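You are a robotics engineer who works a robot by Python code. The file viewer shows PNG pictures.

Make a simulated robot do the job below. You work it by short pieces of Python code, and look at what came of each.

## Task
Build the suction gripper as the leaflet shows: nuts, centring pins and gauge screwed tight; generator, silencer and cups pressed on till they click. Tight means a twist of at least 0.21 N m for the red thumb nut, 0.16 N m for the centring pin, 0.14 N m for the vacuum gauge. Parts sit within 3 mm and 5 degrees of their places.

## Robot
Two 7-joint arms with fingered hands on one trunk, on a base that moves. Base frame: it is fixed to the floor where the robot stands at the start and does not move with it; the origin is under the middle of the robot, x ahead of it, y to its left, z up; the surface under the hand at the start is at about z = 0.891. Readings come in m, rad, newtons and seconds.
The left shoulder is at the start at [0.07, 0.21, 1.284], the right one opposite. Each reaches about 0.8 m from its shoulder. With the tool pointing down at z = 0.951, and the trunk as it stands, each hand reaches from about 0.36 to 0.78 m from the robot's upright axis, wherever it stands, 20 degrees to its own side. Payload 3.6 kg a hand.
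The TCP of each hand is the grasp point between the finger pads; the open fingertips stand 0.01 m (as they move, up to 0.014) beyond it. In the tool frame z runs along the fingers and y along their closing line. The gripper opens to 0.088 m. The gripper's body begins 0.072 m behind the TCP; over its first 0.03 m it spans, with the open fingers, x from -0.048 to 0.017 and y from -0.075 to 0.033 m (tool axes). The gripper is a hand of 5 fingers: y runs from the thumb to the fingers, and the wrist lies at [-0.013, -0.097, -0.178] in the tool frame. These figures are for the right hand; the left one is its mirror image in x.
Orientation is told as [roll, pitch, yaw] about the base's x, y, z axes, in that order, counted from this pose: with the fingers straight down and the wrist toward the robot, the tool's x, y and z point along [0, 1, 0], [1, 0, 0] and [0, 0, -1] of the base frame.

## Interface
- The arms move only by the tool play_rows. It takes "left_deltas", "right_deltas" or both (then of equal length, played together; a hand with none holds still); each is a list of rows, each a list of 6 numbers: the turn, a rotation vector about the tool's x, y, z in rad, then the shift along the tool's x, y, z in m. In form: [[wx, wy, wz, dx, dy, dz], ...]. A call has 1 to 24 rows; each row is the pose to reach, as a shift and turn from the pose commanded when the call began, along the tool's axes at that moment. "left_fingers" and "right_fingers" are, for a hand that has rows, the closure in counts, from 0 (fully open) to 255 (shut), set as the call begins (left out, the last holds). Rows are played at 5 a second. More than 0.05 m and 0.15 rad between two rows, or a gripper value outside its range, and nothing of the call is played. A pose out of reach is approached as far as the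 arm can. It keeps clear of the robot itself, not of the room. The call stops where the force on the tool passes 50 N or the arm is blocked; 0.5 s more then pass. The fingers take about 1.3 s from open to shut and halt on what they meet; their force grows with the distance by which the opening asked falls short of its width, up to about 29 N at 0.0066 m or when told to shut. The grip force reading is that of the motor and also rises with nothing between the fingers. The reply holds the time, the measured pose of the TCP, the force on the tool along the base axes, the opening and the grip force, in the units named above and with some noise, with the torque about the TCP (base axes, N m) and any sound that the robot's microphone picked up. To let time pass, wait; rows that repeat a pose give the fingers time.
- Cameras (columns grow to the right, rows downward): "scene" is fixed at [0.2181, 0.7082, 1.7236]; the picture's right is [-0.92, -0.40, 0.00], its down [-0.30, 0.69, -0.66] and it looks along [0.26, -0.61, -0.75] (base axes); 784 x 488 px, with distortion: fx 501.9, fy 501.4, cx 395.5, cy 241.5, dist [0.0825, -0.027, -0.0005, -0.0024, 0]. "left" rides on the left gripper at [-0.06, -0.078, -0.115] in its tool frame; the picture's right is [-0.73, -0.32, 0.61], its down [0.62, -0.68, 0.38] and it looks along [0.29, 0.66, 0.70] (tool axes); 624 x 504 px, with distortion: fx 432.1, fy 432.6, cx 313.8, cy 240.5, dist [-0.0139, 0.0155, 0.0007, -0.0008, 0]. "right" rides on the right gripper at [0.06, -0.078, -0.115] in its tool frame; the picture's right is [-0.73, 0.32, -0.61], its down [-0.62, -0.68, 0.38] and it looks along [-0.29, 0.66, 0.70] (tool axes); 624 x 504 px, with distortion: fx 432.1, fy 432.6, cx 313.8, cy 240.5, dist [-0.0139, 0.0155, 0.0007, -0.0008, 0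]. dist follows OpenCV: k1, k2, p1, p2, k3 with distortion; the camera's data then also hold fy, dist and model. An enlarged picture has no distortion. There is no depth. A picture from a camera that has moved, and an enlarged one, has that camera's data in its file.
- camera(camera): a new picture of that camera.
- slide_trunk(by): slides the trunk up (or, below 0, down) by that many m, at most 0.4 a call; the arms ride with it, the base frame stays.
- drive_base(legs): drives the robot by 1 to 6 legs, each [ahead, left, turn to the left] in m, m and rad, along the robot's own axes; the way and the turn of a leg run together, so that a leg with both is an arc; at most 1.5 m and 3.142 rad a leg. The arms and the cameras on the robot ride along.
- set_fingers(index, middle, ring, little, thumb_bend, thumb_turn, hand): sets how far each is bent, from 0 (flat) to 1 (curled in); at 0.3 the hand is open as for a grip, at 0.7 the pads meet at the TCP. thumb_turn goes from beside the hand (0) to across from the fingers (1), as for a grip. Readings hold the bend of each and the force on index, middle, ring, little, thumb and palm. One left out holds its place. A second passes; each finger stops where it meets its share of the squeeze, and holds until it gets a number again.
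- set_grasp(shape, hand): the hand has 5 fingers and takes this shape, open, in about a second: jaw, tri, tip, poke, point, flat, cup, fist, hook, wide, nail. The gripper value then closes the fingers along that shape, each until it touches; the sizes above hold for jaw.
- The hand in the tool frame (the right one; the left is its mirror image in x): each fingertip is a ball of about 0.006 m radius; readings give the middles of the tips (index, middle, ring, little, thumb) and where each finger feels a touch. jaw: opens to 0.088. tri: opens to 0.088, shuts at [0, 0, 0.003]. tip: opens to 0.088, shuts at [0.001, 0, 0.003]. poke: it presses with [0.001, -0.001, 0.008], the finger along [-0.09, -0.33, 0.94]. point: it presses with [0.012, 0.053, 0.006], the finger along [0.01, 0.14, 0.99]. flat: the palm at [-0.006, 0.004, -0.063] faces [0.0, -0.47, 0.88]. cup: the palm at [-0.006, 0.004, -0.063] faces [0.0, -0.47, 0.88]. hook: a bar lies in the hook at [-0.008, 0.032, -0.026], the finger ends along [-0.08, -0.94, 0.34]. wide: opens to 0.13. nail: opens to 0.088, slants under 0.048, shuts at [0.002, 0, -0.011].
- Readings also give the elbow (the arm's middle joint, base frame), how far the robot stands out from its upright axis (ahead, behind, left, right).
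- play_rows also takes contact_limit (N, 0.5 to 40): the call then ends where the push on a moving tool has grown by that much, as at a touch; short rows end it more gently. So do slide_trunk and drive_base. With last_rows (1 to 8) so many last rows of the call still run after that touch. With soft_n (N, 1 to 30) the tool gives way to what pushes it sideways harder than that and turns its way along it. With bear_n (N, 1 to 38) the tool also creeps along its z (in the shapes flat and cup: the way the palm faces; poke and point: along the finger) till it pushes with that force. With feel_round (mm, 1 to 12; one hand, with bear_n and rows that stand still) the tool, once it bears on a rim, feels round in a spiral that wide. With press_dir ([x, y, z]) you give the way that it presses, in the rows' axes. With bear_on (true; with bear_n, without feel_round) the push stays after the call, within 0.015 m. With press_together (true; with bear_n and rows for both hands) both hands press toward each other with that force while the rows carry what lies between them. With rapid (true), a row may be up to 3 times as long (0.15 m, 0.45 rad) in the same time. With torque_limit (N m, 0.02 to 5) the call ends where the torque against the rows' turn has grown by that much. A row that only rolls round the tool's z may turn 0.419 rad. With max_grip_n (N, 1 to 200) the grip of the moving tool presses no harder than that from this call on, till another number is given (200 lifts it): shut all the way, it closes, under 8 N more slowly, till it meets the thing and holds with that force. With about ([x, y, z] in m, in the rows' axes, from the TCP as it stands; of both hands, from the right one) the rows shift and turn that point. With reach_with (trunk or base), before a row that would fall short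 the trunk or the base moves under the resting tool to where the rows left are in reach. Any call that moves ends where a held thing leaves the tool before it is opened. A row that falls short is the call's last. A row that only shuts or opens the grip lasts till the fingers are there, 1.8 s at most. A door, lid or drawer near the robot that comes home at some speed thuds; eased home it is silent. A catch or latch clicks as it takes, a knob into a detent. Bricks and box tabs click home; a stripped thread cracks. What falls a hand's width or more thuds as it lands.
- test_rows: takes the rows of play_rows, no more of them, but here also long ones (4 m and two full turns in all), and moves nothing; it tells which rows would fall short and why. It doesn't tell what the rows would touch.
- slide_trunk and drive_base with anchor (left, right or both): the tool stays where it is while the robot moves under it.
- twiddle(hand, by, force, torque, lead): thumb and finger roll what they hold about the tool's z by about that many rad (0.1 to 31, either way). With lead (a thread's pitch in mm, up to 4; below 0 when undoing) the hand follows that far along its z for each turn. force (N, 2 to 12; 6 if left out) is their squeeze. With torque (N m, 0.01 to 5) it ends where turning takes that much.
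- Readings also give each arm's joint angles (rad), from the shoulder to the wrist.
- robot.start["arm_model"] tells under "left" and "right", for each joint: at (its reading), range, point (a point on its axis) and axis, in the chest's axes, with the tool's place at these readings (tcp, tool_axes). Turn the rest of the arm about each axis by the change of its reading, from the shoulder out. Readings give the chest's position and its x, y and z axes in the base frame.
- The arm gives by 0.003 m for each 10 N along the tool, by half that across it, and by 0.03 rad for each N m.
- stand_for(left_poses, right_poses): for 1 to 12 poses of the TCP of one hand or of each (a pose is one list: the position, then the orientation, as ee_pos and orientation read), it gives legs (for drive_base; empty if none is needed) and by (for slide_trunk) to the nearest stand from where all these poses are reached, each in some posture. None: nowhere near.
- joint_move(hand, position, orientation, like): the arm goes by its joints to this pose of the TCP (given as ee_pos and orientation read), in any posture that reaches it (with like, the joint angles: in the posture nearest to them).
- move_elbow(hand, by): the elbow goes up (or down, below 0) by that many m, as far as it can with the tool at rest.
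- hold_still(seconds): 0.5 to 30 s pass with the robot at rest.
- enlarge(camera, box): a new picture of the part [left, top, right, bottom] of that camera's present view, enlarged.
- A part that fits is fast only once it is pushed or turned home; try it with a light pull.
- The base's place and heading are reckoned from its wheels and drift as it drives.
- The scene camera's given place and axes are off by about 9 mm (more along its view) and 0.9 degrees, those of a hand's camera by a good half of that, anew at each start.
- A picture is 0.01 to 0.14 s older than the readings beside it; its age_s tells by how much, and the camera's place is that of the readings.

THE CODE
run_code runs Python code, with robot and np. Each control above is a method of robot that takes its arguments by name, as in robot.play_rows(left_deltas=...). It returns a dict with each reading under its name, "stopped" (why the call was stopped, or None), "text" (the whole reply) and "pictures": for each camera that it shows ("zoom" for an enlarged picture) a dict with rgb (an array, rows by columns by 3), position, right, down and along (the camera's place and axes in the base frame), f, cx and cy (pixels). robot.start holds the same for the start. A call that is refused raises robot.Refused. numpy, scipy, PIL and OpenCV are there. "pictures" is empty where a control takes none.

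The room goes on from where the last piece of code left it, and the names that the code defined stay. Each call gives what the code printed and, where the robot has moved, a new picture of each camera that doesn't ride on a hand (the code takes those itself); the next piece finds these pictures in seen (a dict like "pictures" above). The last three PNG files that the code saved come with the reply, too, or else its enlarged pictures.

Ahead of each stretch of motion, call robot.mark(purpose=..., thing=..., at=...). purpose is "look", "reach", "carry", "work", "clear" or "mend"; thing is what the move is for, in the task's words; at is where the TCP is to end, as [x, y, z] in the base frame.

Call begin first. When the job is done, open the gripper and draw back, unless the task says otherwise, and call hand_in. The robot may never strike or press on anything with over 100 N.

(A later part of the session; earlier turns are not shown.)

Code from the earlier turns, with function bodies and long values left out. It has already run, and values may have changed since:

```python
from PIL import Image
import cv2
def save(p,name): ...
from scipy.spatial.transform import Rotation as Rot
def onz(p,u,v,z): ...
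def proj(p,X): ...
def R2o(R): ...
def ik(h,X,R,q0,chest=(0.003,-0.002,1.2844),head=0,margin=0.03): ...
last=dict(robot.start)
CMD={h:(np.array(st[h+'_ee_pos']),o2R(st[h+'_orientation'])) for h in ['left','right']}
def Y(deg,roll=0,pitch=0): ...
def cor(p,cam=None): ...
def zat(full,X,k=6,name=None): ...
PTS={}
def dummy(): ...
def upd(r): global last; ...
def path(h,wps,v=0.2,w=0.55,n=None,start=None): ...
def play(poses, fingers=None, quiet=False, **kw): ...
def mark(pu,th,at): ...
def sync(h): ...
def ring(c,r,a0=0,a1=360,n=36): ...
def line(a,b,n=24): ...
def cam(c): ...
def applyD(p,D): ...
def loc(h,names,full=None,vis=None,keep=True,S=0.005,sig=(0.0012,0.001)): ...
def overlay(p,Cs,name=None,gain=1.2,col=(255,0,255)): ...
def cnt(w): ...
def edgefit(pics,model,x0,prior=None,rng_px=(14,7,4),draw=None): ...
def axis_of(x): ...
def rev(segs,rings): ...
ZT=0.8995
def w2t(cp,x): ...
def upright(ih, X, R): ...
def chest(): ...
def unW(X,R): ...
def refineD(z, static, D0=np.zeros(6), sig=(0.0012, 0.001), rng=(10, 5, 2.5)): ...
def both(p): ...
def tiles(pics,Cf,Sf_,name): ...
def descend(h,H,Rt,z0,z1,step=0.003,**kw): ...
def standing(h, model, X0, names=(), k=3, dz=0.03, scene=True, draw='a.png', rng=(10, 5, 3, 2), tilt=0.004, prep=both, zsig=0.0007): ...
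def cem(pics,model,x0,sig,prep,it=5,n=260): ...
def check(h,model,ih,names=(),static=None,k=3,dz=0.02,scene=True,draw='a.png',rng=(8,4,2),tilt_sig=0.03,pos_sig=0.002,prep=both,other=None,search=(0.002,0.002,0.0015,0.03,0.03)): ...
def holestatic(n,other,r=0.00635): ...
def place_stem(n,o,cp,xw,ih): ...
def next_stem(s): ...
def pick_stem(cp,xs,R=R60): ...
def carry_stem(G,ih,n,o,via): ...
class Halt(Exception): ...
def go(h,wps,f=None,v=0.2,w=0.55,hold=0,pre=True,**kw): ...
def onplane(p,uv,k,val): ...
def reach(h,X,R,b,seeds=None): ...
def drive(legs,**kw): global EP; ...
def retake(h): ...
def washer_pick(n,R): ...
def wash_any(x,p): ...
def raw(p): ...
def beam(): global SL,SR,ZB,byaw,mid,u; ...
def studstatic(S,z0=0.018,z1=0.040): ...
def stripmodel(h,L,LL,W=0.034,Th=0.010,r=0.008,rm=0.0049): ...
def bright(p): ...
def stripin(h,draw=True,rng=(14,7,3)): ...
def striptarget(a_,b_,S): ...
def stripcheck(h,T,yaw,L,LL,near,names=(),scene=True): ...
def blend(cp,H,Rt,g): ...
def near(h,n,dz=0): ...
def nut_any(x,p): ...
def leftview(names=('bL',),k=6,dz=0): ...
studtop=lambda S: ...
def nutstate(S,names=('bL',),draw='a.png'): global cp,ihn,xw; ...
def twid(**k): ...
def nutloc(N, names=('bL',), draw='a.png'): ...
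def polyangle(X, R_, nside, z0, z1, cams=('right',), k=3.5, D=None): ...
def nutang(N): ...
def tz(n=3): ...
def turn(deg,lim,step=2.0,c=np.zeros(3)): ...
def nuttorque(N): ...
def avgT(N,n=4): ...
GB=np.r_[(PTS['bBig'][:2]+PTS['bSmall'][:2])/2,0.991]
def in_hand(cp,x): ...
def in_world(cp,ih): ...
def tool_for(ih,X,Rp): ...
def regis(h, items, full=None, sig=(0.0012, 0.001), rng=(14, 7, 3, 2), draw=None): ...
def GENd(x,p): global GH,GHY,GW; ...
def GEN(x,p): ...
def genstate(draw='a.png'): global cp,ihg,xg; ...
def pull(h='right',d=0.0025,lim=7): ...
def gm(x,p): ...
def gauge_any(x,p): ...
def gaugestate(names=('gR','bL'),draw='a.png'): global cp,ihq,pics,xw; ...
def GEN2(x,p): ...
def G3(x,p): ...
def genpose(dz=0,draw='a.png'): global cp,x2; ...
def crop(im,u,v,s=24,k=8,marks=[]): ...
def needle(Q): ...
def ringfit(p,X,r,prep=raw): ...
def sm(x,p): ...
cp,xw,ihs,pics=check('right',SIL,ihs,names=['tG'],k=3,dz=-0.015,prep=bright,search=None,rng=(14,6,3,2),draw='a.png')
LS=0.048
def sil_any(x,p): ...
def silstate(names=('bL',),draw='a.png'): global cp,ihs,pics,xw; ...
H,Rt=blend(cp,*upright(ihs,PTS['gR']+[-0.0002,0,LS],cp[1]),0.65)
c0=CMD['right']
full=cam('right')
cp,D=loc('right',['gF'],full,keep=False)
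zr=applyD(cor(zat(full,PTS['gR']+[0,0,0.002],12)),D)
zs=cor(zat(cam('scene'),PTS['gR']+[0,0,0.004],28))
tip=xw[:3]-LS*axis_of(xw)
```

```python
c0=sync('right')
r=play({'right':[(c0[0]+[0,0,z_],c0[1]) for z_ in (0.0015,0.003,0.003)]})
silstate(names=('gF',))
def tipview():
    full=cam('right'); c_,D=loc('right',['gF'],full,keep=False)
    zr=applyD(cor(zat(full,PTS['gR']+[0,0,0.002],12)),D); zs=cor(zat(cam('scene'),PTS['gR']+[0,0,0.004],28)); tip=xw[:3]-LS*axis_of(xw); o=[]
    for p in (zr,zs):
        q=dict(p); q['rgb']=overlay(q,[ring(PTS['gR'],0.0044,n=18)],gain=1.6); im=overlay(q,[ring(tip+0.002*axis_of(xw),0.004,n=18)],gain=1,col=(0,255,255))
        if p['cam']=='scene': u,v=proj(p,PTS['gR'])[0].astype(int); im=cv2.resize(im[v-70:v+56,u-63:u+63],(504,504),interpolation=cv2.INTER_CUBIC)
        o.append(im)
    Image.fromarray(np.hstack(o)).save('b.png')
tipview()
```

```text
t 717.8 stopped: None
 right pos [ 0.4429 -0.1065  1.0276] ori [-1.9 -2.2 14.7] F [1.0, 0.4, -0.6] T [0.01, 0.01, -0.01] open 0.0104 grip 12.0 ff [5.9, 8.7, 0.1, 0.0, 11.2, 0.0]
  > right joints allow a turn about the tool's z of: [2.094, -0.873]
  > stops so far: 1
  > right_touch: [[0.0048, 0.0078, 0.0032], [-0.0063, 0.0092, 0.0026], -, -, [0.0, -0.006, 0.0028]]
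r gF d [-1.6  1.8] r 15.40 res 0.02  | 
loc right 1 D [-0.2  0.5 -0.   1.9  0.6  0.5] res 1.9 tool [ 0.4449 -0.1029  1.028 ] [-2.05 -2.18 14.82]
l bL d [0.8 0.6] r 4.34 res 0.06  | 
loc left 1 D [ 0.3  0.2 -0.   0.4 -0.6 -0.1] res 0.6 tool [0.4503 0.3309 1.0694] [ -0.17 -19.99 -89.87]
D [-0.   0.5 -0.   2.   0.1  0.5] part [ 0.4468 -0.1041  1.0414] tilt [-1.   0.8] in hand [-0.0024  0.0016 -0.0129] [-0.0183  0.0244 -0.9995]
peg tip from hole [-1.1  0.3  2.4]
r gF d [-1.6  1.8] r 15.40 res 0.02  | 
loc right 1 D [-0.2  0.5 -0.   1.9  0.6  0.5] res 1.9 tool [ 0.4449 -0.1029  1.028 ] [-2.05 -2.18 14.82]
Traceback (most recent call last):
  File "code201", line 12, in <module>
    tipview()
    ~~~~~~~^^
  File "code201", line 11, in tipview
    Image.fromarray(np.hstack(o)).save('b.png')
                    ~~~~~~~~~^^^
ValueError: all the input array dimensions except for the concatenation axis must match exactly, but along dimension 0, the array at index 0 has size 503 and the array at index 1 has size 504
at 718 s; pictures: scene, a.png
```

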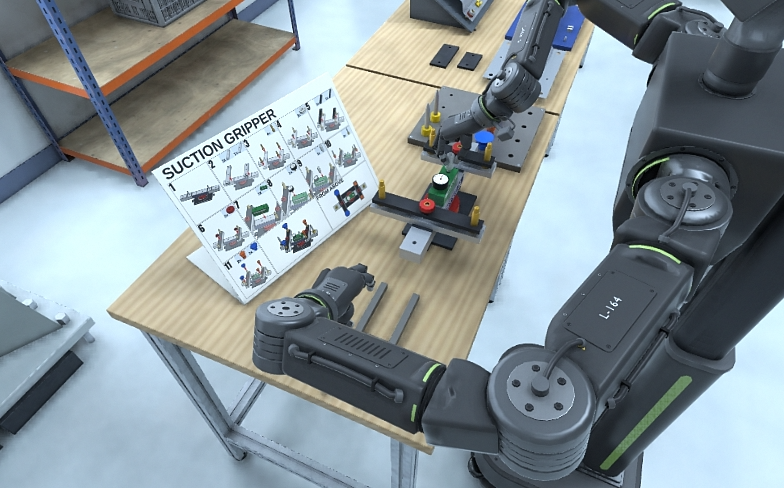

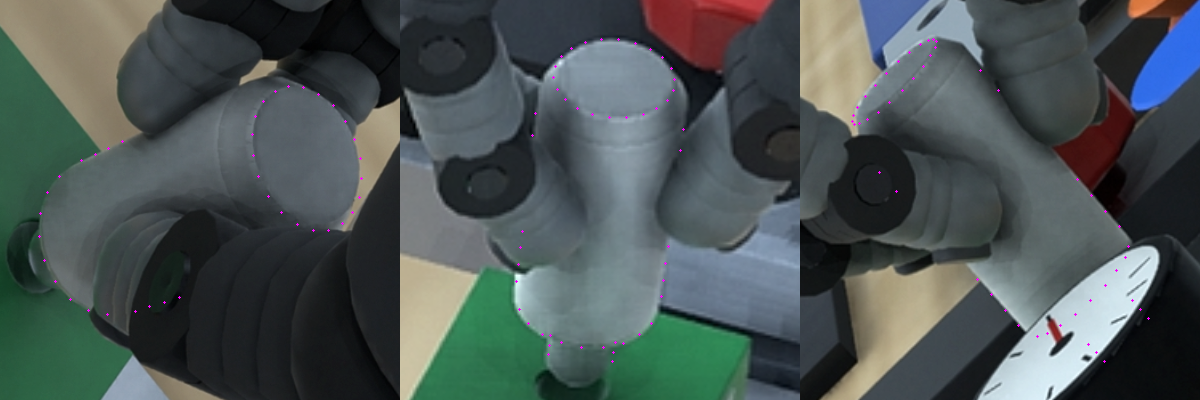

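```python
CMD['right']=cp
r=descend('right',cp[0]+[0.0003,0,-0.0024],cp[1],0.0024,-0.013,step=0.002,contact_limit=3)
silstate(names=('gF',))
```

```text
t 720.4 stopped: stopped in row 9 (right hand): the force on the tool changed by as much as was asked; the commanded pose now lies on the row's line, as far along as the tool got
 right pos [ 0.4438 -0.1064  1.0136] ori [-1.9 -2.2 14.7] F [-0.1, -2.1, -0.1] T [0.0, 0.06, -0.01] open 0.0104 grip 12.0 ff [5.7, 8.7, 0.0, 0.1, 11.3, 0.0]
  > right joints allow a turn about the tool's z of: [1.92, -0.873]
  > heard: snap
  > stops so far: 1
  > stopped in row 9 (right hand): the force on the tool changed by as much as was asked; the commanded pose now lies on the row's line, as far along as the tool got
  > right_touch: [[0.0047, 0.0062, 0.0025], [-0.0054, 0.0096, 0.0025], -, -, [-0.0002, -0.0069, 0.0021]]
r gF d [-1.6  0.2] r 15.52 res 0.02  | 
loc right 1 D [ 0.1  0.2  0.   1.  -0.5  0.2] res 1.0 tool [ 0.4451 -0.1032  1.0155] [-2.11 -2.15 14.83]
l bL d [0.8 0.5] r 4.34 res 0.06  | 
loc left 1 D [ 0.3  0.2 -0.   0.4 -0.5 -0.1] res 0.5 tool [0.4505 0.3306 1.0694] [ -0.19 -19.97 -89.86]
D [ 0.3  0.2  0.1  0.9 -1.1  0.4] part [ 0.4488 -0.105   1.0274] tilt [ 0.8 -1. ] in hand [-0.0036  0.003  -0.0116] [-0.0565  0.0468 -0.9973]
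peg tip from hole [ -0.6   0.9 -11.6]
at 720 s; pictures: scene, a.png
```

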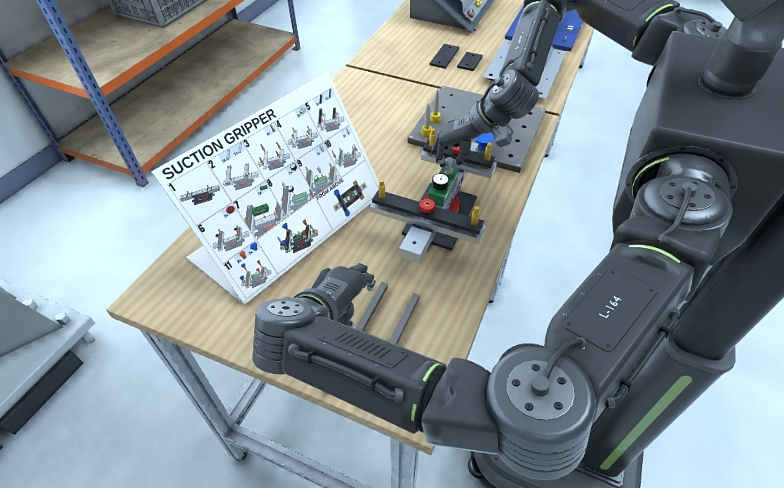

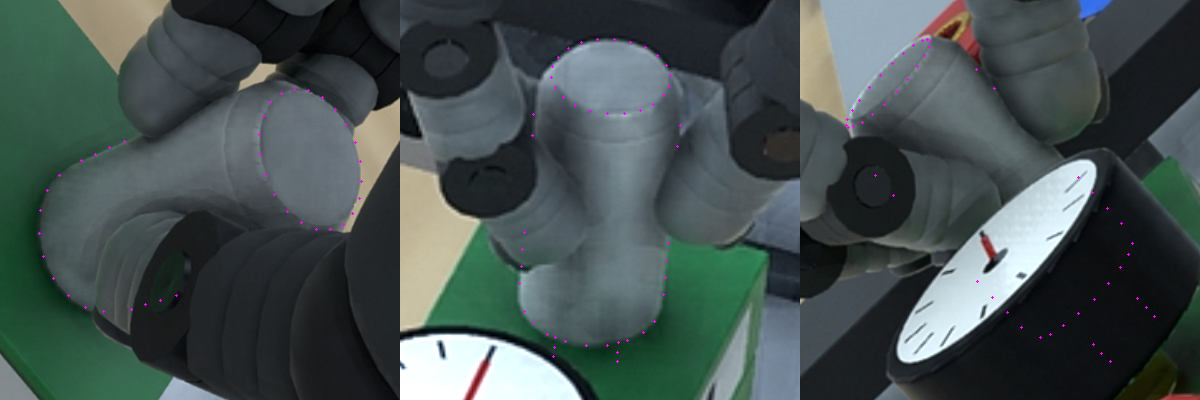

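```python
mark('work','silencer',cp[0])
r=pull(d=0.0013)
silstate(names=('gF',))
```

```text
pull: F [0.1, -2.6, -3.1] [0.15, -1.68, -3.48] dz 0.6 []
r gF d [-0.8 -1.6] r 15.56 res 0.02  | 
loc right 1 D [ 0.3 -0.1  0.1 -0.4 -1.5 -0.2] res 1.5 tool [ 0.4452 -0.1031  1.0158] [-2.39 -2.38 14.79]
l bL d [0.8 0.5] r 4.33 res 0.07  | 
loc left 1 D [ 0.3  0.2 -0.   0.4 -0.6 -0.1] res 0.6 tool [0.4505 0.3307 1.0694] [ -0.19 -19.97 -89.85]
D [ 0.5 -0.1  0.1 -0.4 -2.  -0.3] part [ 0.4489 -0.1051  1.0274] tilt [ 1.4 -0.9] in hand [-0.0037  0.0033 -0.0111] [-0.0625  0.0606 -0.9962]
peg tip from hole [ -0.9   0.7 -11.6]
at 722 s; pictures: scene, a.png
```

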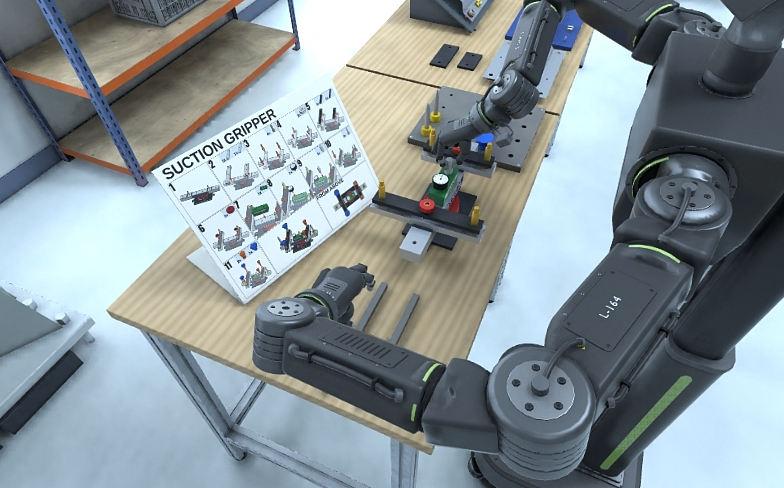

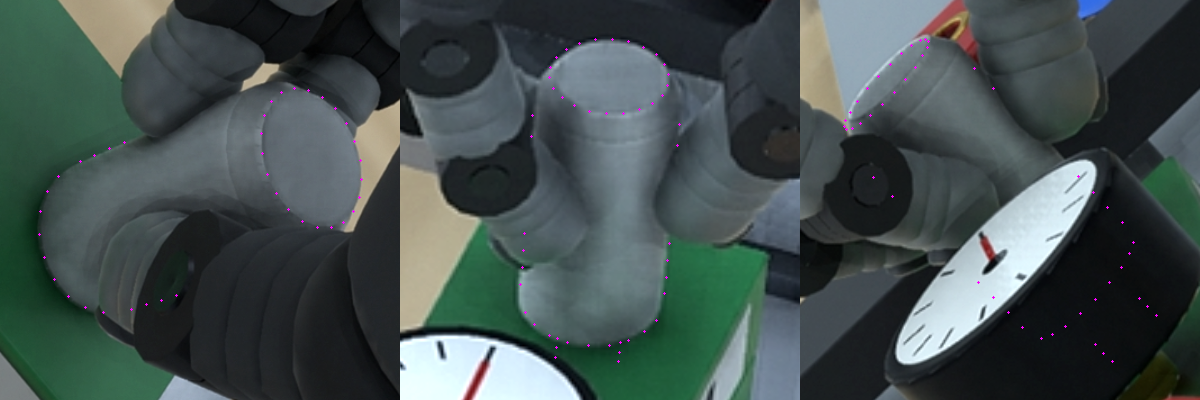

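```python
def lean(yaw,th): return Y(yaw)@Rot.from_euler('y',th,degrees=True).as_matrix()
Rl=lean(0,25); print('hand back direction',-Rl[:,2],'shaft in tool',Rl.T@[0,0,1])
BL=PTS['bL']; BR=PTS['bR']; print(BL,BR)
ch=np.array(last['chest position']); q=np.array(last['right_joint angles'])
for nm,X,R in [('pin2',np.array([0.582,-0.396,1.01]),Y(25)),('pin2',np.array([0.582,-0.396,0.968]),Y(25)),('up',np.array([0.55,-0.33,1.1]),Y(40)),('mid',np.array([0.47,-0.15,1.135]),Y(60)),('mid',np.array([0.45,0.03,1.135]),Y(85)),('L',np.r_[BL[:2],1.04],Y(90)),('Lt',np.r_[BL[:2],0.974],lean(105,25)),('Lt',np.r_[BL[:2],0.974],lean(70,25)),('R',np.r_[BR[:2],1.04],Y(20)),('Rt',np.r_[BR[:2],0.974],lean(15,25)),('Rt',np.r_[BR[:2],0.974],lean(-25,25))]:
    q,e=ik('right',X,R,q,chest=ch); print(nm,X,q.round(2),round(e*1e3,1))
dummy()
```

```text
hand back direction [-0.     -0.4226  0.9063] shaft in tool [ 0.4226  0.     -0.9063]
[0.4488 0.0899 0.961 ] [ 0.4479 -0.2395  0.961 ]
pin2 [ 0.582 -0.396  1.01 ] [ 1.47  1.18 -1.68  1.48  1.67 -0.73 -0.2 ] 0.0
pin2 [ 0.582 -0.396  0.968] [ 1.39  1.14 -1.7   1.43  1.68 -0.63 -0.23] 0.0
up [ 0.55 -0.33  1.1 ] [ 1.62  1.21 -1.59  1.68  1.75 -0.96 -0.27] 0.0
mid [ 0.47  -0.15   1.135] [ 1.7   1.01 -1.57  2.05  1.69 -0.99 -0.  ] 0.0
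mid [0.45  0.03  1.135] [ 1.66  0.46 -1.53  1.81  1.77 -0.99 -0.16] 0.0
L [0.4488 0.0899 1.04  ] [ 1.5   0.27 -1.64  1.64  1.65 -0.86 -0.25] 0.0
Lt [0.4488 0.0899 0.974 ] [ 1.25 -0.02 -1.48  0.93  2.02 -1.37 -0.86] 0.0
Lt [0.4488 0.0899 0.974 ] [ 1.22  0.27 -1.51  1.45  1.73 -0.87 -0.1 ] 0.0
R [ 0.4479 -0.2395  1.04  ] [ 1.21  1.28 -1.35  2.31  0.96 -1.06  0.8 ] 0.0
Rt [ 0.4479 -0.2395  0.974 ] [ 1.02  1.34 -1.43  2.09  1.24 -0.53  0.69] 0.0
Rt [ 0.4479 -0.2395  0.974 ] [ 0.8   1.26 -1.27  2.34  0.38 -1.08  1.91] 0.0
at 722 s; pictures: d.png
```

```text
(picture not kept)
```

```python
c0=sync('right')
mark('clear','silencer',c0[0]+[0,0,0.04])
r=play({'right':[(c0[0]+[0,0,-0.001],c0[1])]*2},fingers={'right':cnt(0.036)})
P2=PTS['pin2'].copy()
mark('reach','centring pin',P2+[0,0,0.016])
w=[(c0[0]+[0,0,0.03],c0[1]),(np.array([0.448,-0.15,1.062]),Y(16)),(np.array([0.462,-0.25,1.066]),Y(19)),(np.array([0.54,-0.37,1.045]),Y(23)),(P2+[0,0,0.016],Y(25))]
r=go('right',w,hold=1)
r=upd(robot.set_grasp(shape='tip',hand='right'))
full=cam('right'); save(full,'a.png'); zr=zat(full,P2+[0,0,-0.055],2.6,'b.png'); sf=cam('scene'); zs=zat(sf,GB,6,'c.png')
```

```text
t 722.5 stopped: None
 right pos [ 0.4439 -0.1061  1.0146] ori [-2.3 -2.6 14.7] F [0.2, 0.2, -0.4] T [0.04, -0.02, 0.0] open 0.0218 grip 0.1 ff [0.0, 0.1, 0.0, 0.0, 0.1, 0.0]
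  > right joints allow a turn about the tool's z of: [1.92, -0.873]
  > stops so far: 1
t 726.2 stopped: None
 right pos [ 0.5818 -0.3982  1.0086] ori [-0.1  0.1 25.1] F [-0.5, -0.3, 0.1] T [0.0, -0.01, 0.0] open 0.0343 grip 0.0 ff [0.0, 0.1, 0.0, 0.0, 0.1, 0.0]
  > right joints allow a turn about the tool's z of: [0.0, -1.047]
  > stops so far: 1
at 727 s; pictures: scene, a.png, b.png, c.png
```

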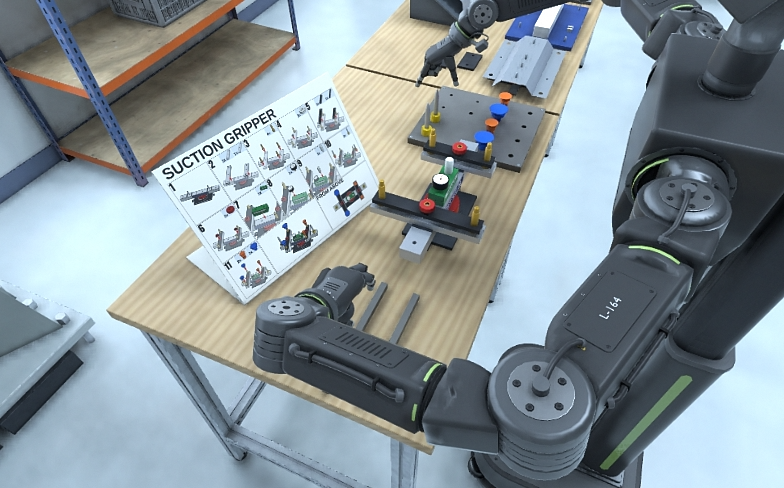

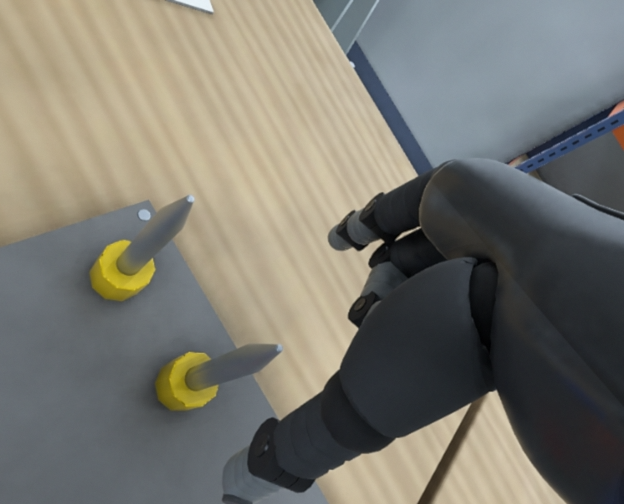

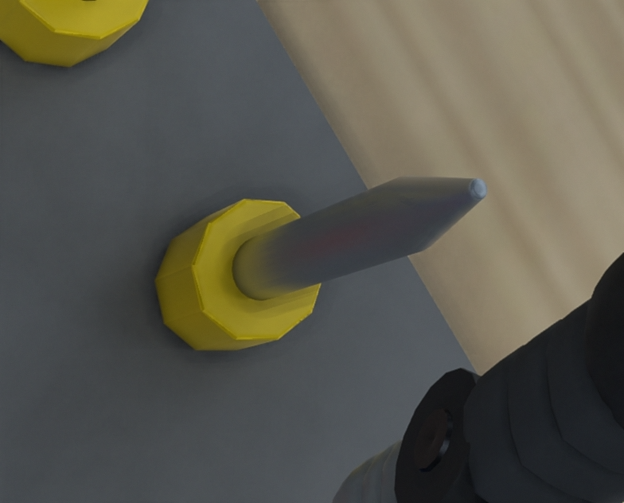

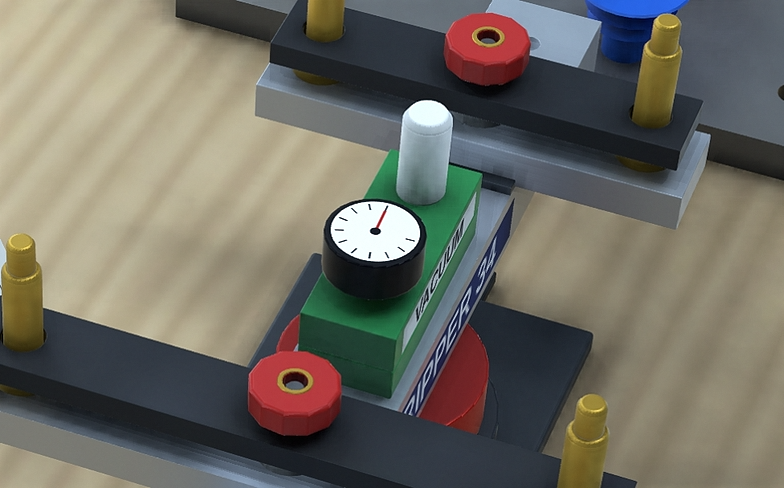

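```python
cp,D=loc('right',['riv1'],full,keep=False)
zg=applyD(cor(zr),D); zgs=cor(zat(sf,P2+[0,0,-0.05],6)); zgs['sc']=1.3
def pm(x,p):
    rb,hb,rs,zt,L=x[2:7]
    return rev([(0.002,hb-0.002,rb,rb,6),(hb+0.014,zt-0.002,rs,rs,14),(zt+0.002,L-0.002,rs-(rs-0.0013)*0.002/(L-zt),0.0013+(rs-0.0013)*0.002/(L-zt),8)],[(0,rb,-70,70),(hb,rs,-70,70),(hb,rb,-60,60),(L,0.0013,0,360)])(np.r_[x[:2],ZT,0,0],p)
x0=np.r_[P2[:2],0.0128,0.02,0.006,0.074,0.0933]
xx=edgefit([zg,zgs],pm,x0,prior=lambda x:(x-x0)/[0.001,0.001,0.001,0.003,0.001,0.005,0.002],rng_px=(14,7,3)); print(xx)
tiles([zg,zgs],lambda p:pm(xx,p),lambda p:[],'a.png')
```

```text
r riv1 d [-1.1  0.3] r 3.48 res 0.04  | 
loc right 1 D [ 0.   0.4  0.   0.9 -0.1  0.3] res 0.9 tool [ 0.5839 -0.3935  1.0097] [-0.21  0.06 25.16]
[ 0.5823 -0.396   0.0131  0.0194  0.006   0.0737  0.094 ]
at 727 s; pictures: a.png
```

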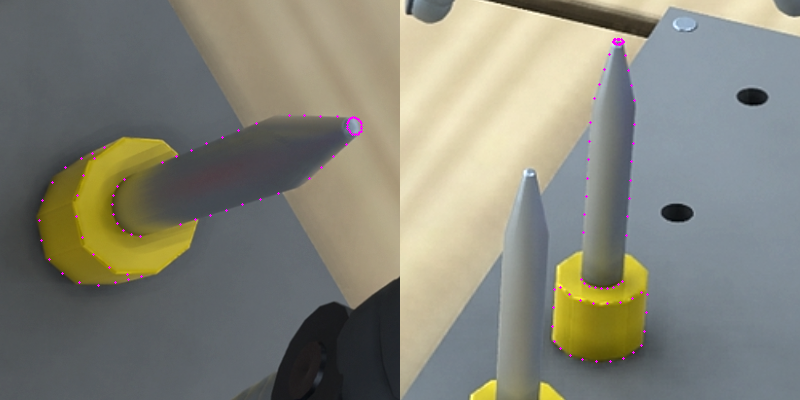

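```python
HB,LP=0.0197,0.094
PINA=rev([(0.002,HB-0.002,0.0131,0.0131,6),(HB+0.014,0.058,0.006,0.006,10),(0.079,0.092,0.0048,0.00176,8)],[(0,0.0131,-70,70),(HB,0.006,-70,70),(HB,0.0131,-60,60),(LP,0.0013,0,360)])
X2=np.r_[xx[:2],ZT]
CMD['right']=cp; Rg=Y(25); G=X2+[0,0,0.069]-Rg@np.array([0.002,-0.0007,0]); H,Rt=blend(cp,G,Rg,0.75)
mark('reach','centring pin',G)
r=go('right',[(H+[0,0,0.02],Rt),(H,Rt)],f=cnt(0.028),v=0.06,hold=1)
cp,xw=standing('right',PINA,X2,names=('riv1',),k=2.2,dz=0.045,prep=bright,scene=False); print('pin at the tips, in tool',cp[1].T@(xw[:3]+0.066*axis_of(xw)-cp[0]))
```

```text
t 728.9 stopped: None
 right pos [ 0.5821 -0.4     0.9678] ori [-0.1  0.1 25.1] F [0.3, -0.3, 1.1] T [0.01, -0.01, -0.01] open 0.0289 grip 0.0 ff [0.0, 0.0, 0.0, 0.1, 0.0, 0.0]
  > right joints allow a turn about the tool's z of: [0.0, -1.047]
  > stops so far: 1
r riv1 d [-1.9 -0.3] r 3.47 res 0.06  | 
loc right 1 D [ 0.2  0.4  0.1  1.2 -0.7  0.3] res 1.2 tool [ 0.5846 -0.3956  0.9681] [-0.19  0.14 25.16]
D [ 0.2  0.4  0.1  1.2 -0.7  0.3] part [ 0.5822 -0.3959  0.8995] d [-0.1  0.1 -0. ] tilt [-0.1  0. ] tool [ 0.5846 -0.3956  0.9681]
pin at the tips, in tool [ 0.0009 -0.0024  0.0026]
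at 729 s; pictures: scene, a.png
```

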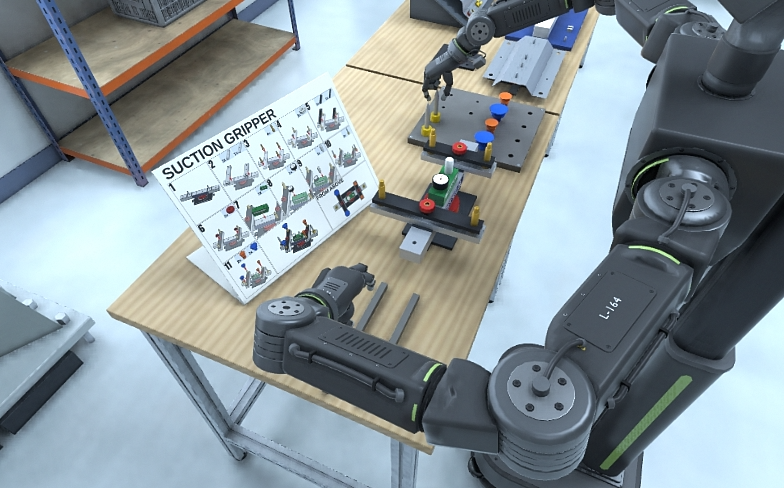

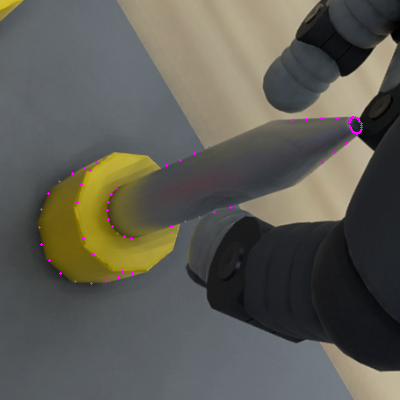

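```python
CMD['right']=cp; c1=(cp[0]+cp[1]@np.array([-0.0005,-0.0011,0]),cp[1])
r=play({'right':[c1]*6},fingers={'right':255},max_grip_n=7)
cp,xw=standing('right',PINA,X2,names=('riv1',),k=2.2,dz=0.045,prep=bright,scene=False,draw=None,tilt=0.02); ihp=w2t(cp,xw); print('pin at the tips, in tool',cp[1].T@(xw[:3]+0.066*axis_of(xw)-cp[0]))
CMD['right']=cp; c0=cp
mark('carry','centring pin',BL+[0,0,0.075])
r=play({'right':[(c0[0]+[0,0,z_],c0[1]) for z_ in (0.002,0.006,0.012,0.02,0.03,0.04)]})
cp,xw,ihp,pics=check('right',PINA,ihp,names=['riv1'],k=2.2,dz=0.045,prep=bright,search=None,rng=(14,6,3,2),pos_sig=0.003,draw='a.png')
zs=zat(cam('scene'),xw[:3]+[0,0,0.01],12,'b.png')
```

```text
t 730.7 stopped: None
 right pos [ 0.5802 -0.401   0.9694] ori [-0.1  0.1 25.1] F [-0.2, -0.5, 0.3] T [-0.04, 0.01, -0.01] open 0.0060 grip 6.6 ff [6.4, 0.1, 0.0, 0.0, 5.9, 0.0]
  > right joints allow a turn about the tool's z of: [0.0, -1.047]
  > stops so far: 1
  > right_mean force: [0.28, 0.2, 0.33]
  > right_touch: [[0.0021, 0.0055, 0.0039], -, -, -, [0.0017, -0.0064, 0.0015]]
r riv1 d [-1.  -0.2] r 3.48 res 0.05  | 
loc right 1 D [ 0.1  0.2  0.1  0.6 -0.4  0.1] res 0.6 tool [ 0.5829 -0.3969  0.9687] [-0.19  0.12 25.22]
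D [ 0.1  0.2  0.1  0.7 -0.3  0.3] part [ 0.5817 -0.3954  0.8997] d [-0.6  0.6  0.2] tilt [-0.5  0.2] tool [ 0.583  -0.397   0.9686]
pin at the tips, in tool [ 0.0025 -0.0009  0.0029]
t 732.4 stopped: None
 right pos [ 0.5818 -0.4007  1.0081] ori [ 0.4  0.1 25. ] F [0.5, 0.1, -0.5] T [0.0, -0.02, 0.0] open 0.0059 grip 7.1 ff [6.3, 0.1, 0.0, 0.0, 6.0, 0.1]
  > right joints allow a turn about the tool's z of: [0.0, -1.047]
  > stops so far: 1
  > right_touch: [[0.0012, 0.005, 0.0037], -, -, -, [0.0013, -0.0062, 0.0031]]
r riv1 d [-1.2  0.4] r 3.47 res 0.04  | 
loc right 1 D [ 0.   0.4  0.   1.  -0.   0.4] res 1.0 tool [ 0.5828 -0.3964  1.008 ] [ 0.33  0.08 25.18]
D [ 0.   0.4  0.   1.  -0.1  0.6] part [ 0.5815 -0.3952  0.9385] tilt [0.  0.4] in hand [ 0.0012 -0.0008  0.0694] [ 0.0119  0.0025 -0.9999]
at 732 s; pictures: scene, a.png, b.png
```

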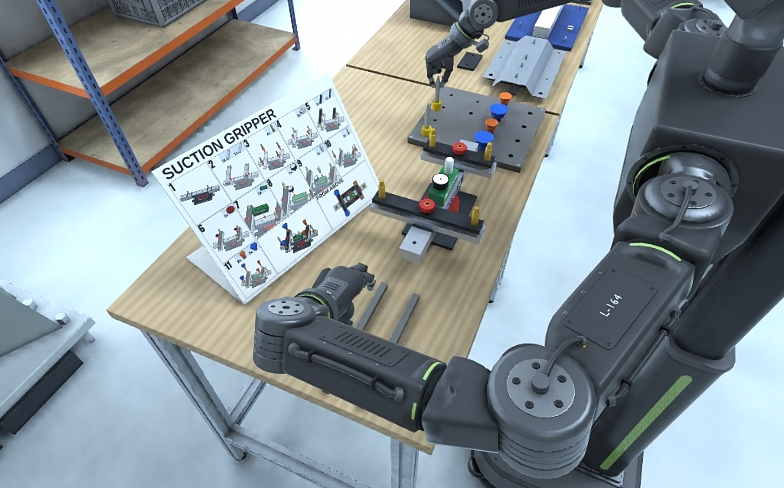

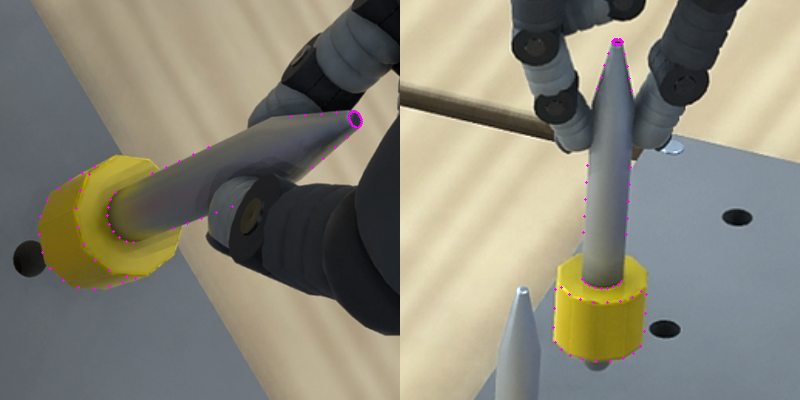

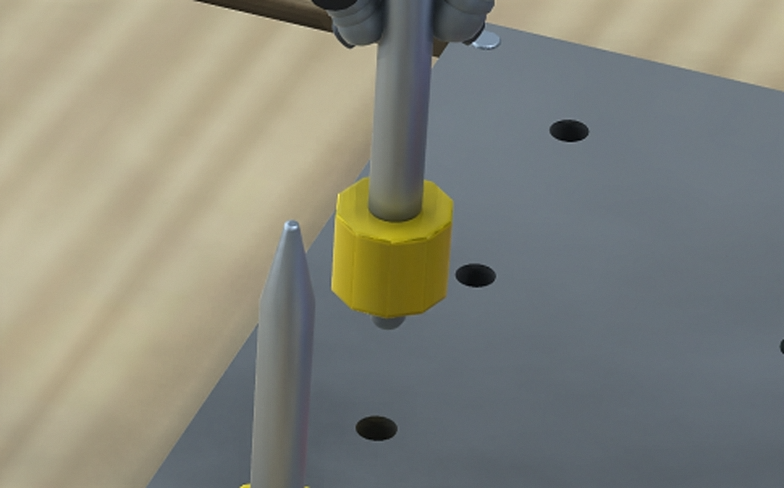

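```python
pz=cor(zs)
for L in (0.008,0.010,0.012): print(L,proj(pz,xw[:3]-L*axis_of(xw)))
LU=0.0105
CMD['right']=cp
Hp,Rp=upright(ihp,BL+[0,0,LU],Y(88)); print(Hp,np.degrees(R2o(Rp)))
w=[(np.array([0.558,-0.386,1.06]),Y(29)),(np.array([0.50,-0.31,1.118]),Y(42)),(np.array([0.472,-0.17,1.135]),Y(60)),(np.array([0.453,0.02,1.133]),Y(82)),(Hp+[0,-0.004,0.055],Rp),(Hp+[0,0,0.009],Rp)]
P=path('right',w,v=0.18)
print(np.array([X-[0,0,0.08] for X,R in P]).round(3).tolist())
r=go('right',w,hold=2,v=0.18)
full=cam('right'); save(full,'a.png'); zs=zat(cam('scene'),BL+[0,0,0.03],7,'b.png'); z=zat(cam('left'),BL+[0,0,0.03],3,'c.png')
```

```text
0.008 [[387.0083 312.1374]]
0.01 [[386.5133 319.7115]]
0.012 [[386.0194 327.2687]]
[0.4508 0.0905 1.0409] [ 0.6837 -0.1444 87.9991]
[[0.578, -0.396, 0.941], [0.566, -0.391, 0.966], [0.549, -0.379, 0.992], [0.527, -0.356, 1.015], [0.508, -0.327, 1.032], [0.496, -0.296, 1.041], [0.487, -0.263, 1.047], [0.48, -0.226, 1.052], [0.474, -0.188, 1.055], [0.47, -0.152, 1.055], [0.465, -0.115, 1.055], [0.461, -0.078, 1.055], [0.457, -0.041, 1.054], [0.454, -0.005, 1.054], [0.453, 0.03, 1.052], [0.451, 0.069, 1.036], [0.451, 0.087, 1.011], [0.451, 0.09, 0.984], [0.451, 0.09, 0.97]]
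t 737.3 stopped: None
 right pos [0.4519 0.0849 1.0495] ori [ 0.3 -0.2 87.6] F [-0.1, -0.4, -1.2] T [0.01, -0.04, -0.02] open 0.0059 grip 7.6 ff [6.0, 0.0, 0.0, 0.0, 5.8, 0.1]
  > right joints allow a turn about the tool's z of: [0.175, -1.047]
  > stops so far: 1
  > right_mean force: [-0.03, 0.07, -0.93]
  > right_touch: [[0.0007, 0.0054, 0.0032], -, -, -, [0.0021, -0.0062, 0.0025]]
at 737 s; pictures: scene, a.png, b.png, c.png
```

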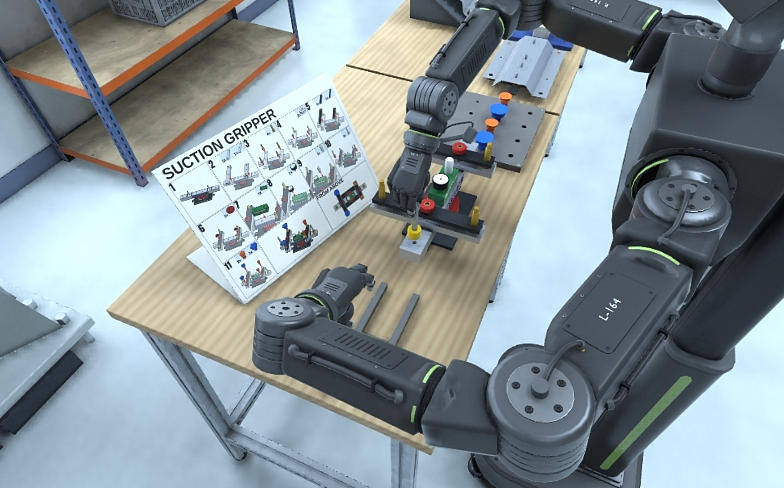

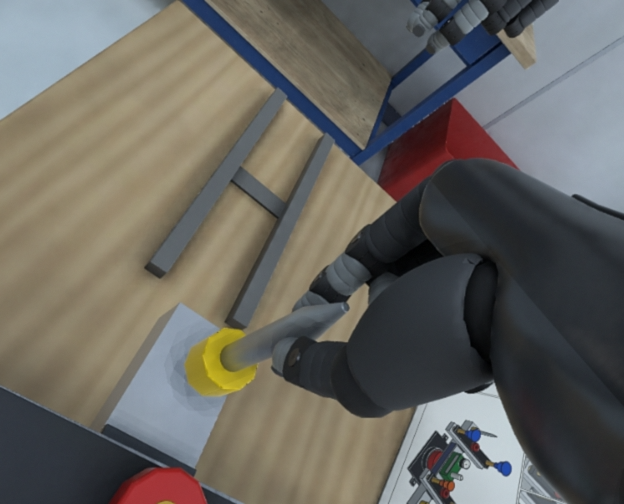

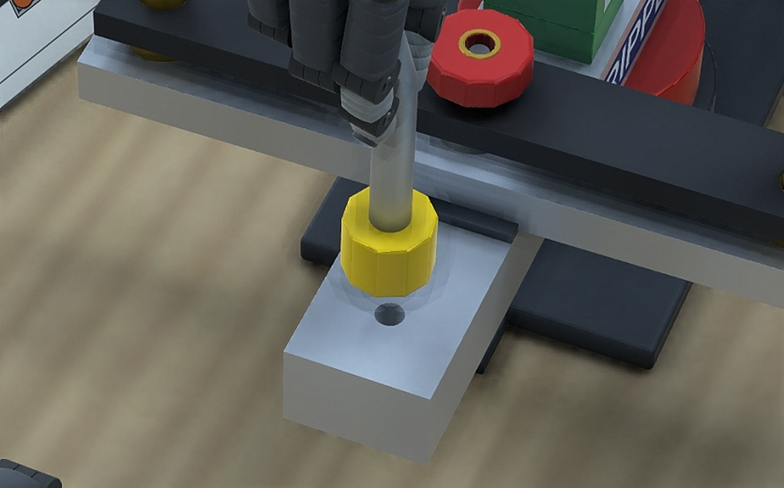

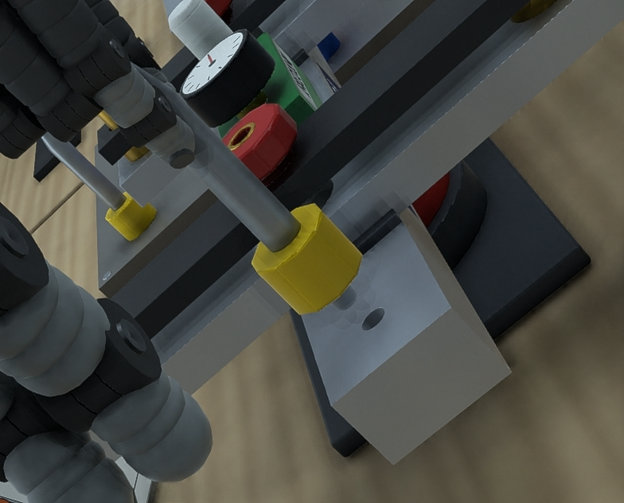

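```python
LU=0.0118
ps=cor(zs); ps['sc']=1.0
def endm(x): return [line([x[0],x[2],0.961],[x[1],x[2],0.961]),line([x[0],x[2],0.961],[x[0],x[2]-0.05,0.961]),line([x[1],x[2],0.961],[x[1],x[2]-0.03,0.961])]
a,b=onz(ps,284,350,0.961),onz(ps,432,399,0.961); print(a,b)
EL=edgefit([ps],endm,np.r_[b[0],a[0],(a[1]+b[1])/2],rng_px=(6,3,2)); print(EL,'hole',ringfit(ps,BL,0.0044))
def staticL(p): return [line([EL[0],EL[2],0.961],[EL[0]+0.03,EL[2],0.961]),line([EL[0],EL[2],0.961],[EL[0],EL[2]-0.055,0.961]),line([EL[1],EL[2]-0.03,0.961],[EL[1],EL[2]-0.055,0.961])]
PINS=rev([(0.002,HB-0.002,0.0131,0.0131,6),(HB+0.014,0.05,0.006,0.006,10)],[(0,0.0131,-70,70),(HB,0.006,-70,70),(HB,0.0131,-60,60)])
PINL=rev([(0.002,HB-0.002,0.0131,0.0131,6),(HB+0.010,0.055,0.006,0.006,10)],[(0,0.0131,-70,70),(HB,0.006,-70,70),(HB,0.0131,-60,60)])
def pin_any(x,p): return {'right':PINA,'scene':PINS,'left':PINL}[p['cam']](x,p)
def pinstate(B,static,names=(),lv=None,draw='a.png'):
    global cp,xw,ihp,pics
    cp,xw,ihp,pics=check('right',pin_any,ihp,names=list(names),static=static,k=1.9,dz=0.025,search=None,tilt_sig=0.04,pos_sig=0.003,rng=(14,7,3,2),other=lv,draw=draw,prep=raw); print('stud tip from hole',((xw[:3]-LU*axis_of(xw)-B)*1e3).round(1))
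pinstate(BL,staticL,lv=leftview(k=4,dz=0.02))
```

```text
[0.4711 0.1142 0.961 ] [0.4259 0.1143 0.961 ]
[0.4263 0.4713 0.1146] hole [0.4488 0.0897 0.0043]
l bL d [0.8 0.5] r 4.36 res 0.07  | 
loc left 1 D [ 0.3  0.2 -0.   0.4 -0.6 -0.1] res 0.6 tool [0.4505 0.3309 1.0692] [ -0.18 -19.99 -89.86]
D [-0.1  0.2 -0.9 -0.   0.6  0.1] part [0.4511 0.0874 0.9798] tilt [-0.7  0.6] in hand [ 0.0015 -0.002   0.0686] [ 0.0182  0.0142 -0.9997]
stud tip from hole [ 2.4 -2.6  7. ]
at 737 s; pictures: a.png
```

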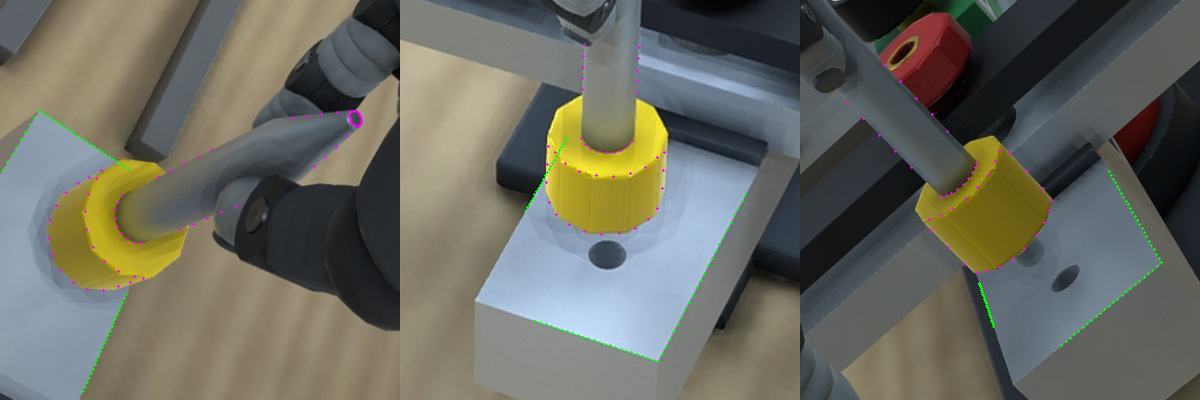

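```python
CMD['right']=cp; H,Rt=blend(cp,*upright(ihp,BL+[0,0,LU],cp[1]),0.72)
r=play({'right':[(H+[0,0,z_],Rt) for z_ in (0.006,0.0045,0.003,0.003,0.003)]})
pinstate(BL,staticL,lv=leftview(k=4,dz=0.02))
```

```text
t 738.4 stopped: None
 right pos [0.4496 0.0867 1.0437] ori [ 1.  -0.5 87.7] F [-0.5, -0.1, -0.2] T [-0.01, 0.02, 0.0] open 0.0059 grip 6.7 ff [6.0, 0.0, 0.1, 0.0, 5.9, 0.0]
  > right joints allow a turn about the tool's z of: [0.175, -1.047]
  > stops so far: 1
  > right_mean force: [0.11, -0.03, -0.51]
  > right_touch: [[0.0011, 0.0045, 0.0026], -, -, -, [0.0018, -0.0058, 0.0028]]
l bL d [0.8 0.5] r 4.36 res 0.07  | 
loc left 1 D [ 0.3  0.2 -0.   0.4 -0.6 -0.1] res 0.6 tool [0.4505 0.331  1.0692] [ -0.18 -19.99 -89.86]
D [-0.4 -0.1 -0.7 -0.7  0.6 -0.8] part [0.448  0.0888 0.9758] tilt [-0.2  0.4] in hand [ 0.0013 -0.002   0.0687] [ 0.0218  0.0155 -0.9996]
stud tip from hole [-0.7 -1.2  2.9]
at 738 s; pictures: scene, a.png
```

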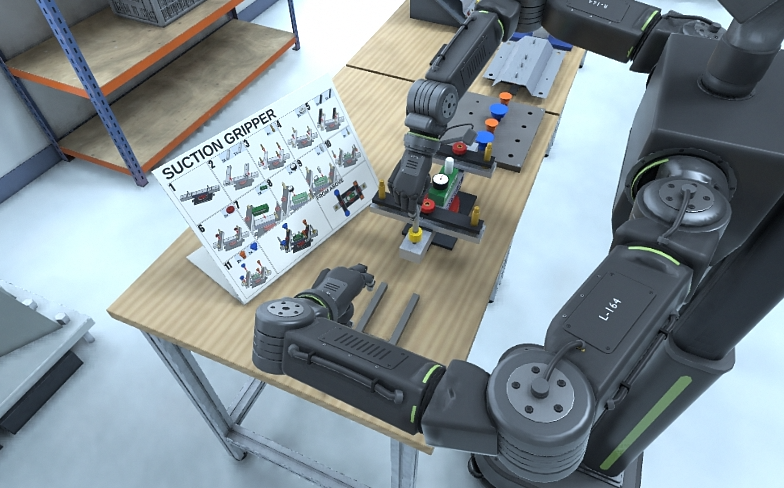

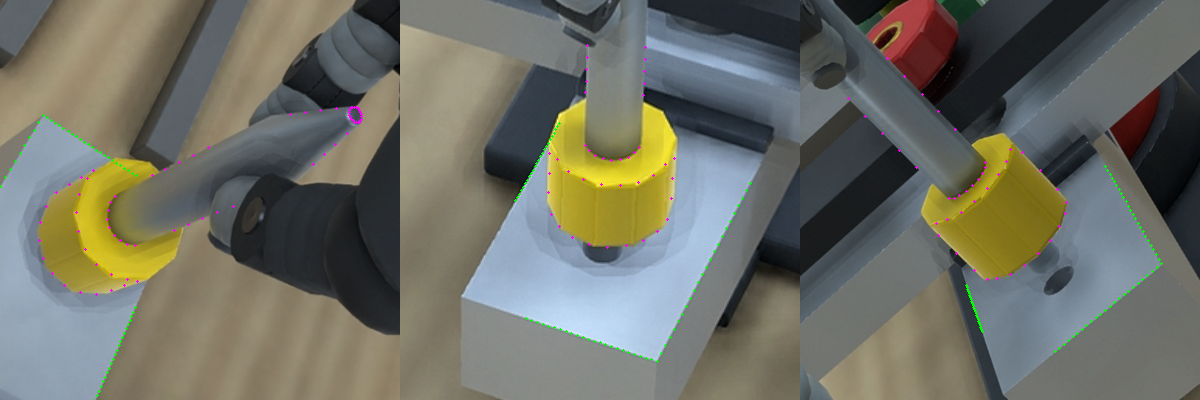

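```python
CMD['right']=cp; H,Rt=blend(cp,*upright(ihp,BL+[0,0,LU],cp[1]),0.65)
r=descend('right',H,Rt,0.0029,-0.011,step=0.0015,contact_limit=2)
pinstate(BL,staticL,lv=leftview(names=('gF',),k=4,dz=0.02))
```

```text
t 740.9 stopped: stopped in row 10 (right hand): the force on the tool changed by as much as was asked; the commanded pose now lies on the row's line, as far along as the tool got
 right pos [0.4508 0.0869 1.0338] ori [ 1.  -0.5 87.7] F [1.1, -0.2, -1.1] T [-0.02, -0.04, 0.01] open 0.0063 grip 7.1 ff [6.2, 0.0, 0.0, 0.0, 6.7, 0.0]
  > right joints allow a turn about the tool's z of: [0.175, -1.047]
  > stops so far: 1
  > stopped in row 10 (right hand): the force on the tool changed by as much as was asked; the commanded pose now lies on the row's line, as far along as the tool got
  > right_touch: [[0.0011, 0.0054, 0.0027], -, -, -, [0.001, -0.0061, 0.0021]]
l gF d [0.5 0.8] r 15.58 res 0.19 BAD | 
loc left 0 D [0. 0. 0. 0. 0. 0.] res 0.0 tool [0.4515 0.3311 1.069 ] [ -0.19 -19.98 -89.84]
D [ 0.1 -0.6  0.1 -1.3  0.3 -1.2] part [0.4491 0.0897 0.965 ] tilt [-0.2  0. ] in hand [ 0.0008 -0.0016  0.0689] [ 0.0209  0.007  -0.9998]
stud tip from hole [ 0.4 -0.2 -7.8]
at 741 s; pictures: scene, a.png
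```

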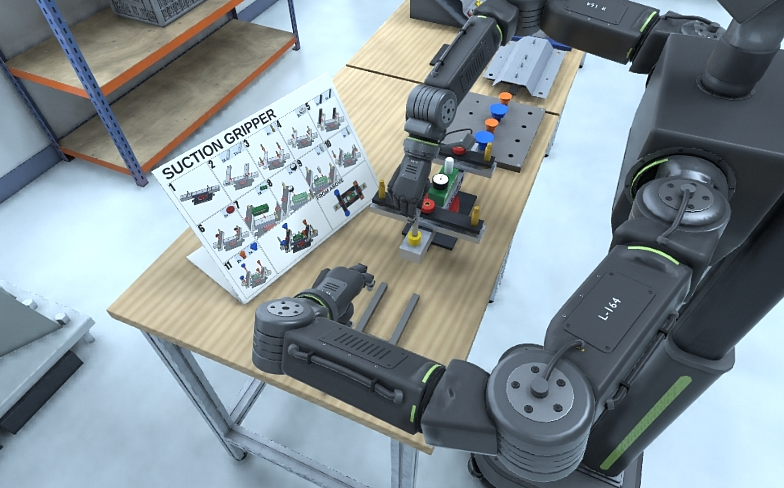

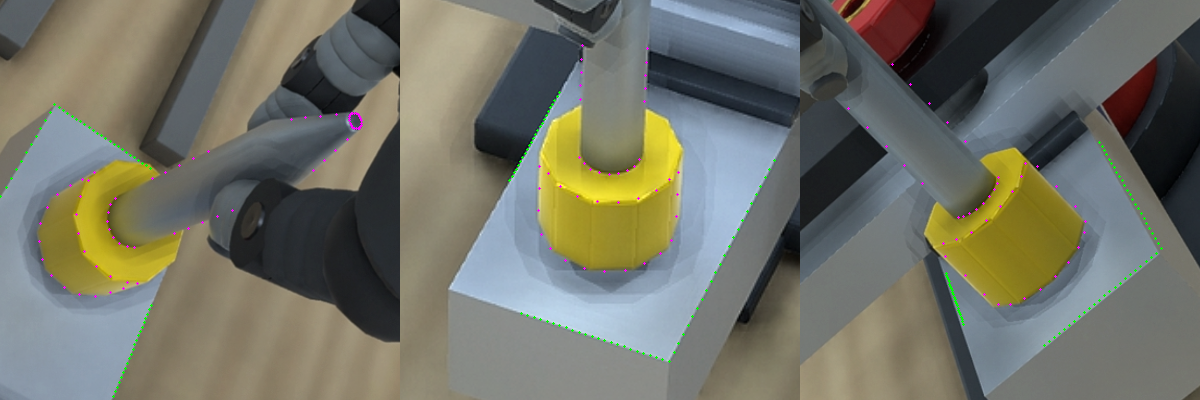

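```python
mark('work','centring pin',BL+[0,0,0.069])
r=twid(by=8.0,force=6,lead=1.3)
def leftedge(static,k=4,dz=0):
    def f(x0):
        full=cam('left'); D=refineD(dict(zat(full,np.vstack(static(None)).mean(0),4)),static,rng=(10,5,2.5)); return applyD(cor(zat(full,x0[:3]+[0,0,dz],k)),D)
    return f
def staticLL(p): return [line([EL[0],EL[2],0.961],[EL[1],EL[2],0.961]),line([EL[0],EL[2],0.961],[EL[0],EL[2]-0.05,0.961]),line([EL[1],EL[2],0.961],[EL[1],EL[2]-0.015,0.961])]
pinstate(BL,staticL,lv=leftedge(staticLL,dz=0.02))
```

```text
t 767.2 stopped: None
 right pos [0.4497 0.0871 1.0327] ori [ 1.  -0.3 87.7] F [0.6, 0.4, -0.5] T [0.01, 0.02, 0.0] open 0.0158 grip 0.1 ff [0.1, 0.0, 0.0, 0.0, 0.0, 0.1]
  > stops so far: 1
  > fingers rolled: 7.976
  > strokes: 13
D [-0.3  0.1 -1.1 -0.2  1.1 -0. ] part [0.4488 0.0897 0.9641] tilt [-0.1 -0.2] in hand [ 0.0005 -0.0012  0.069 ] [ 0.0188  0.0044 -0.9998]
stud tip from hole [ 0.1 -0.2 -8.8]
at 767 s; pictures: scene, a.png
```

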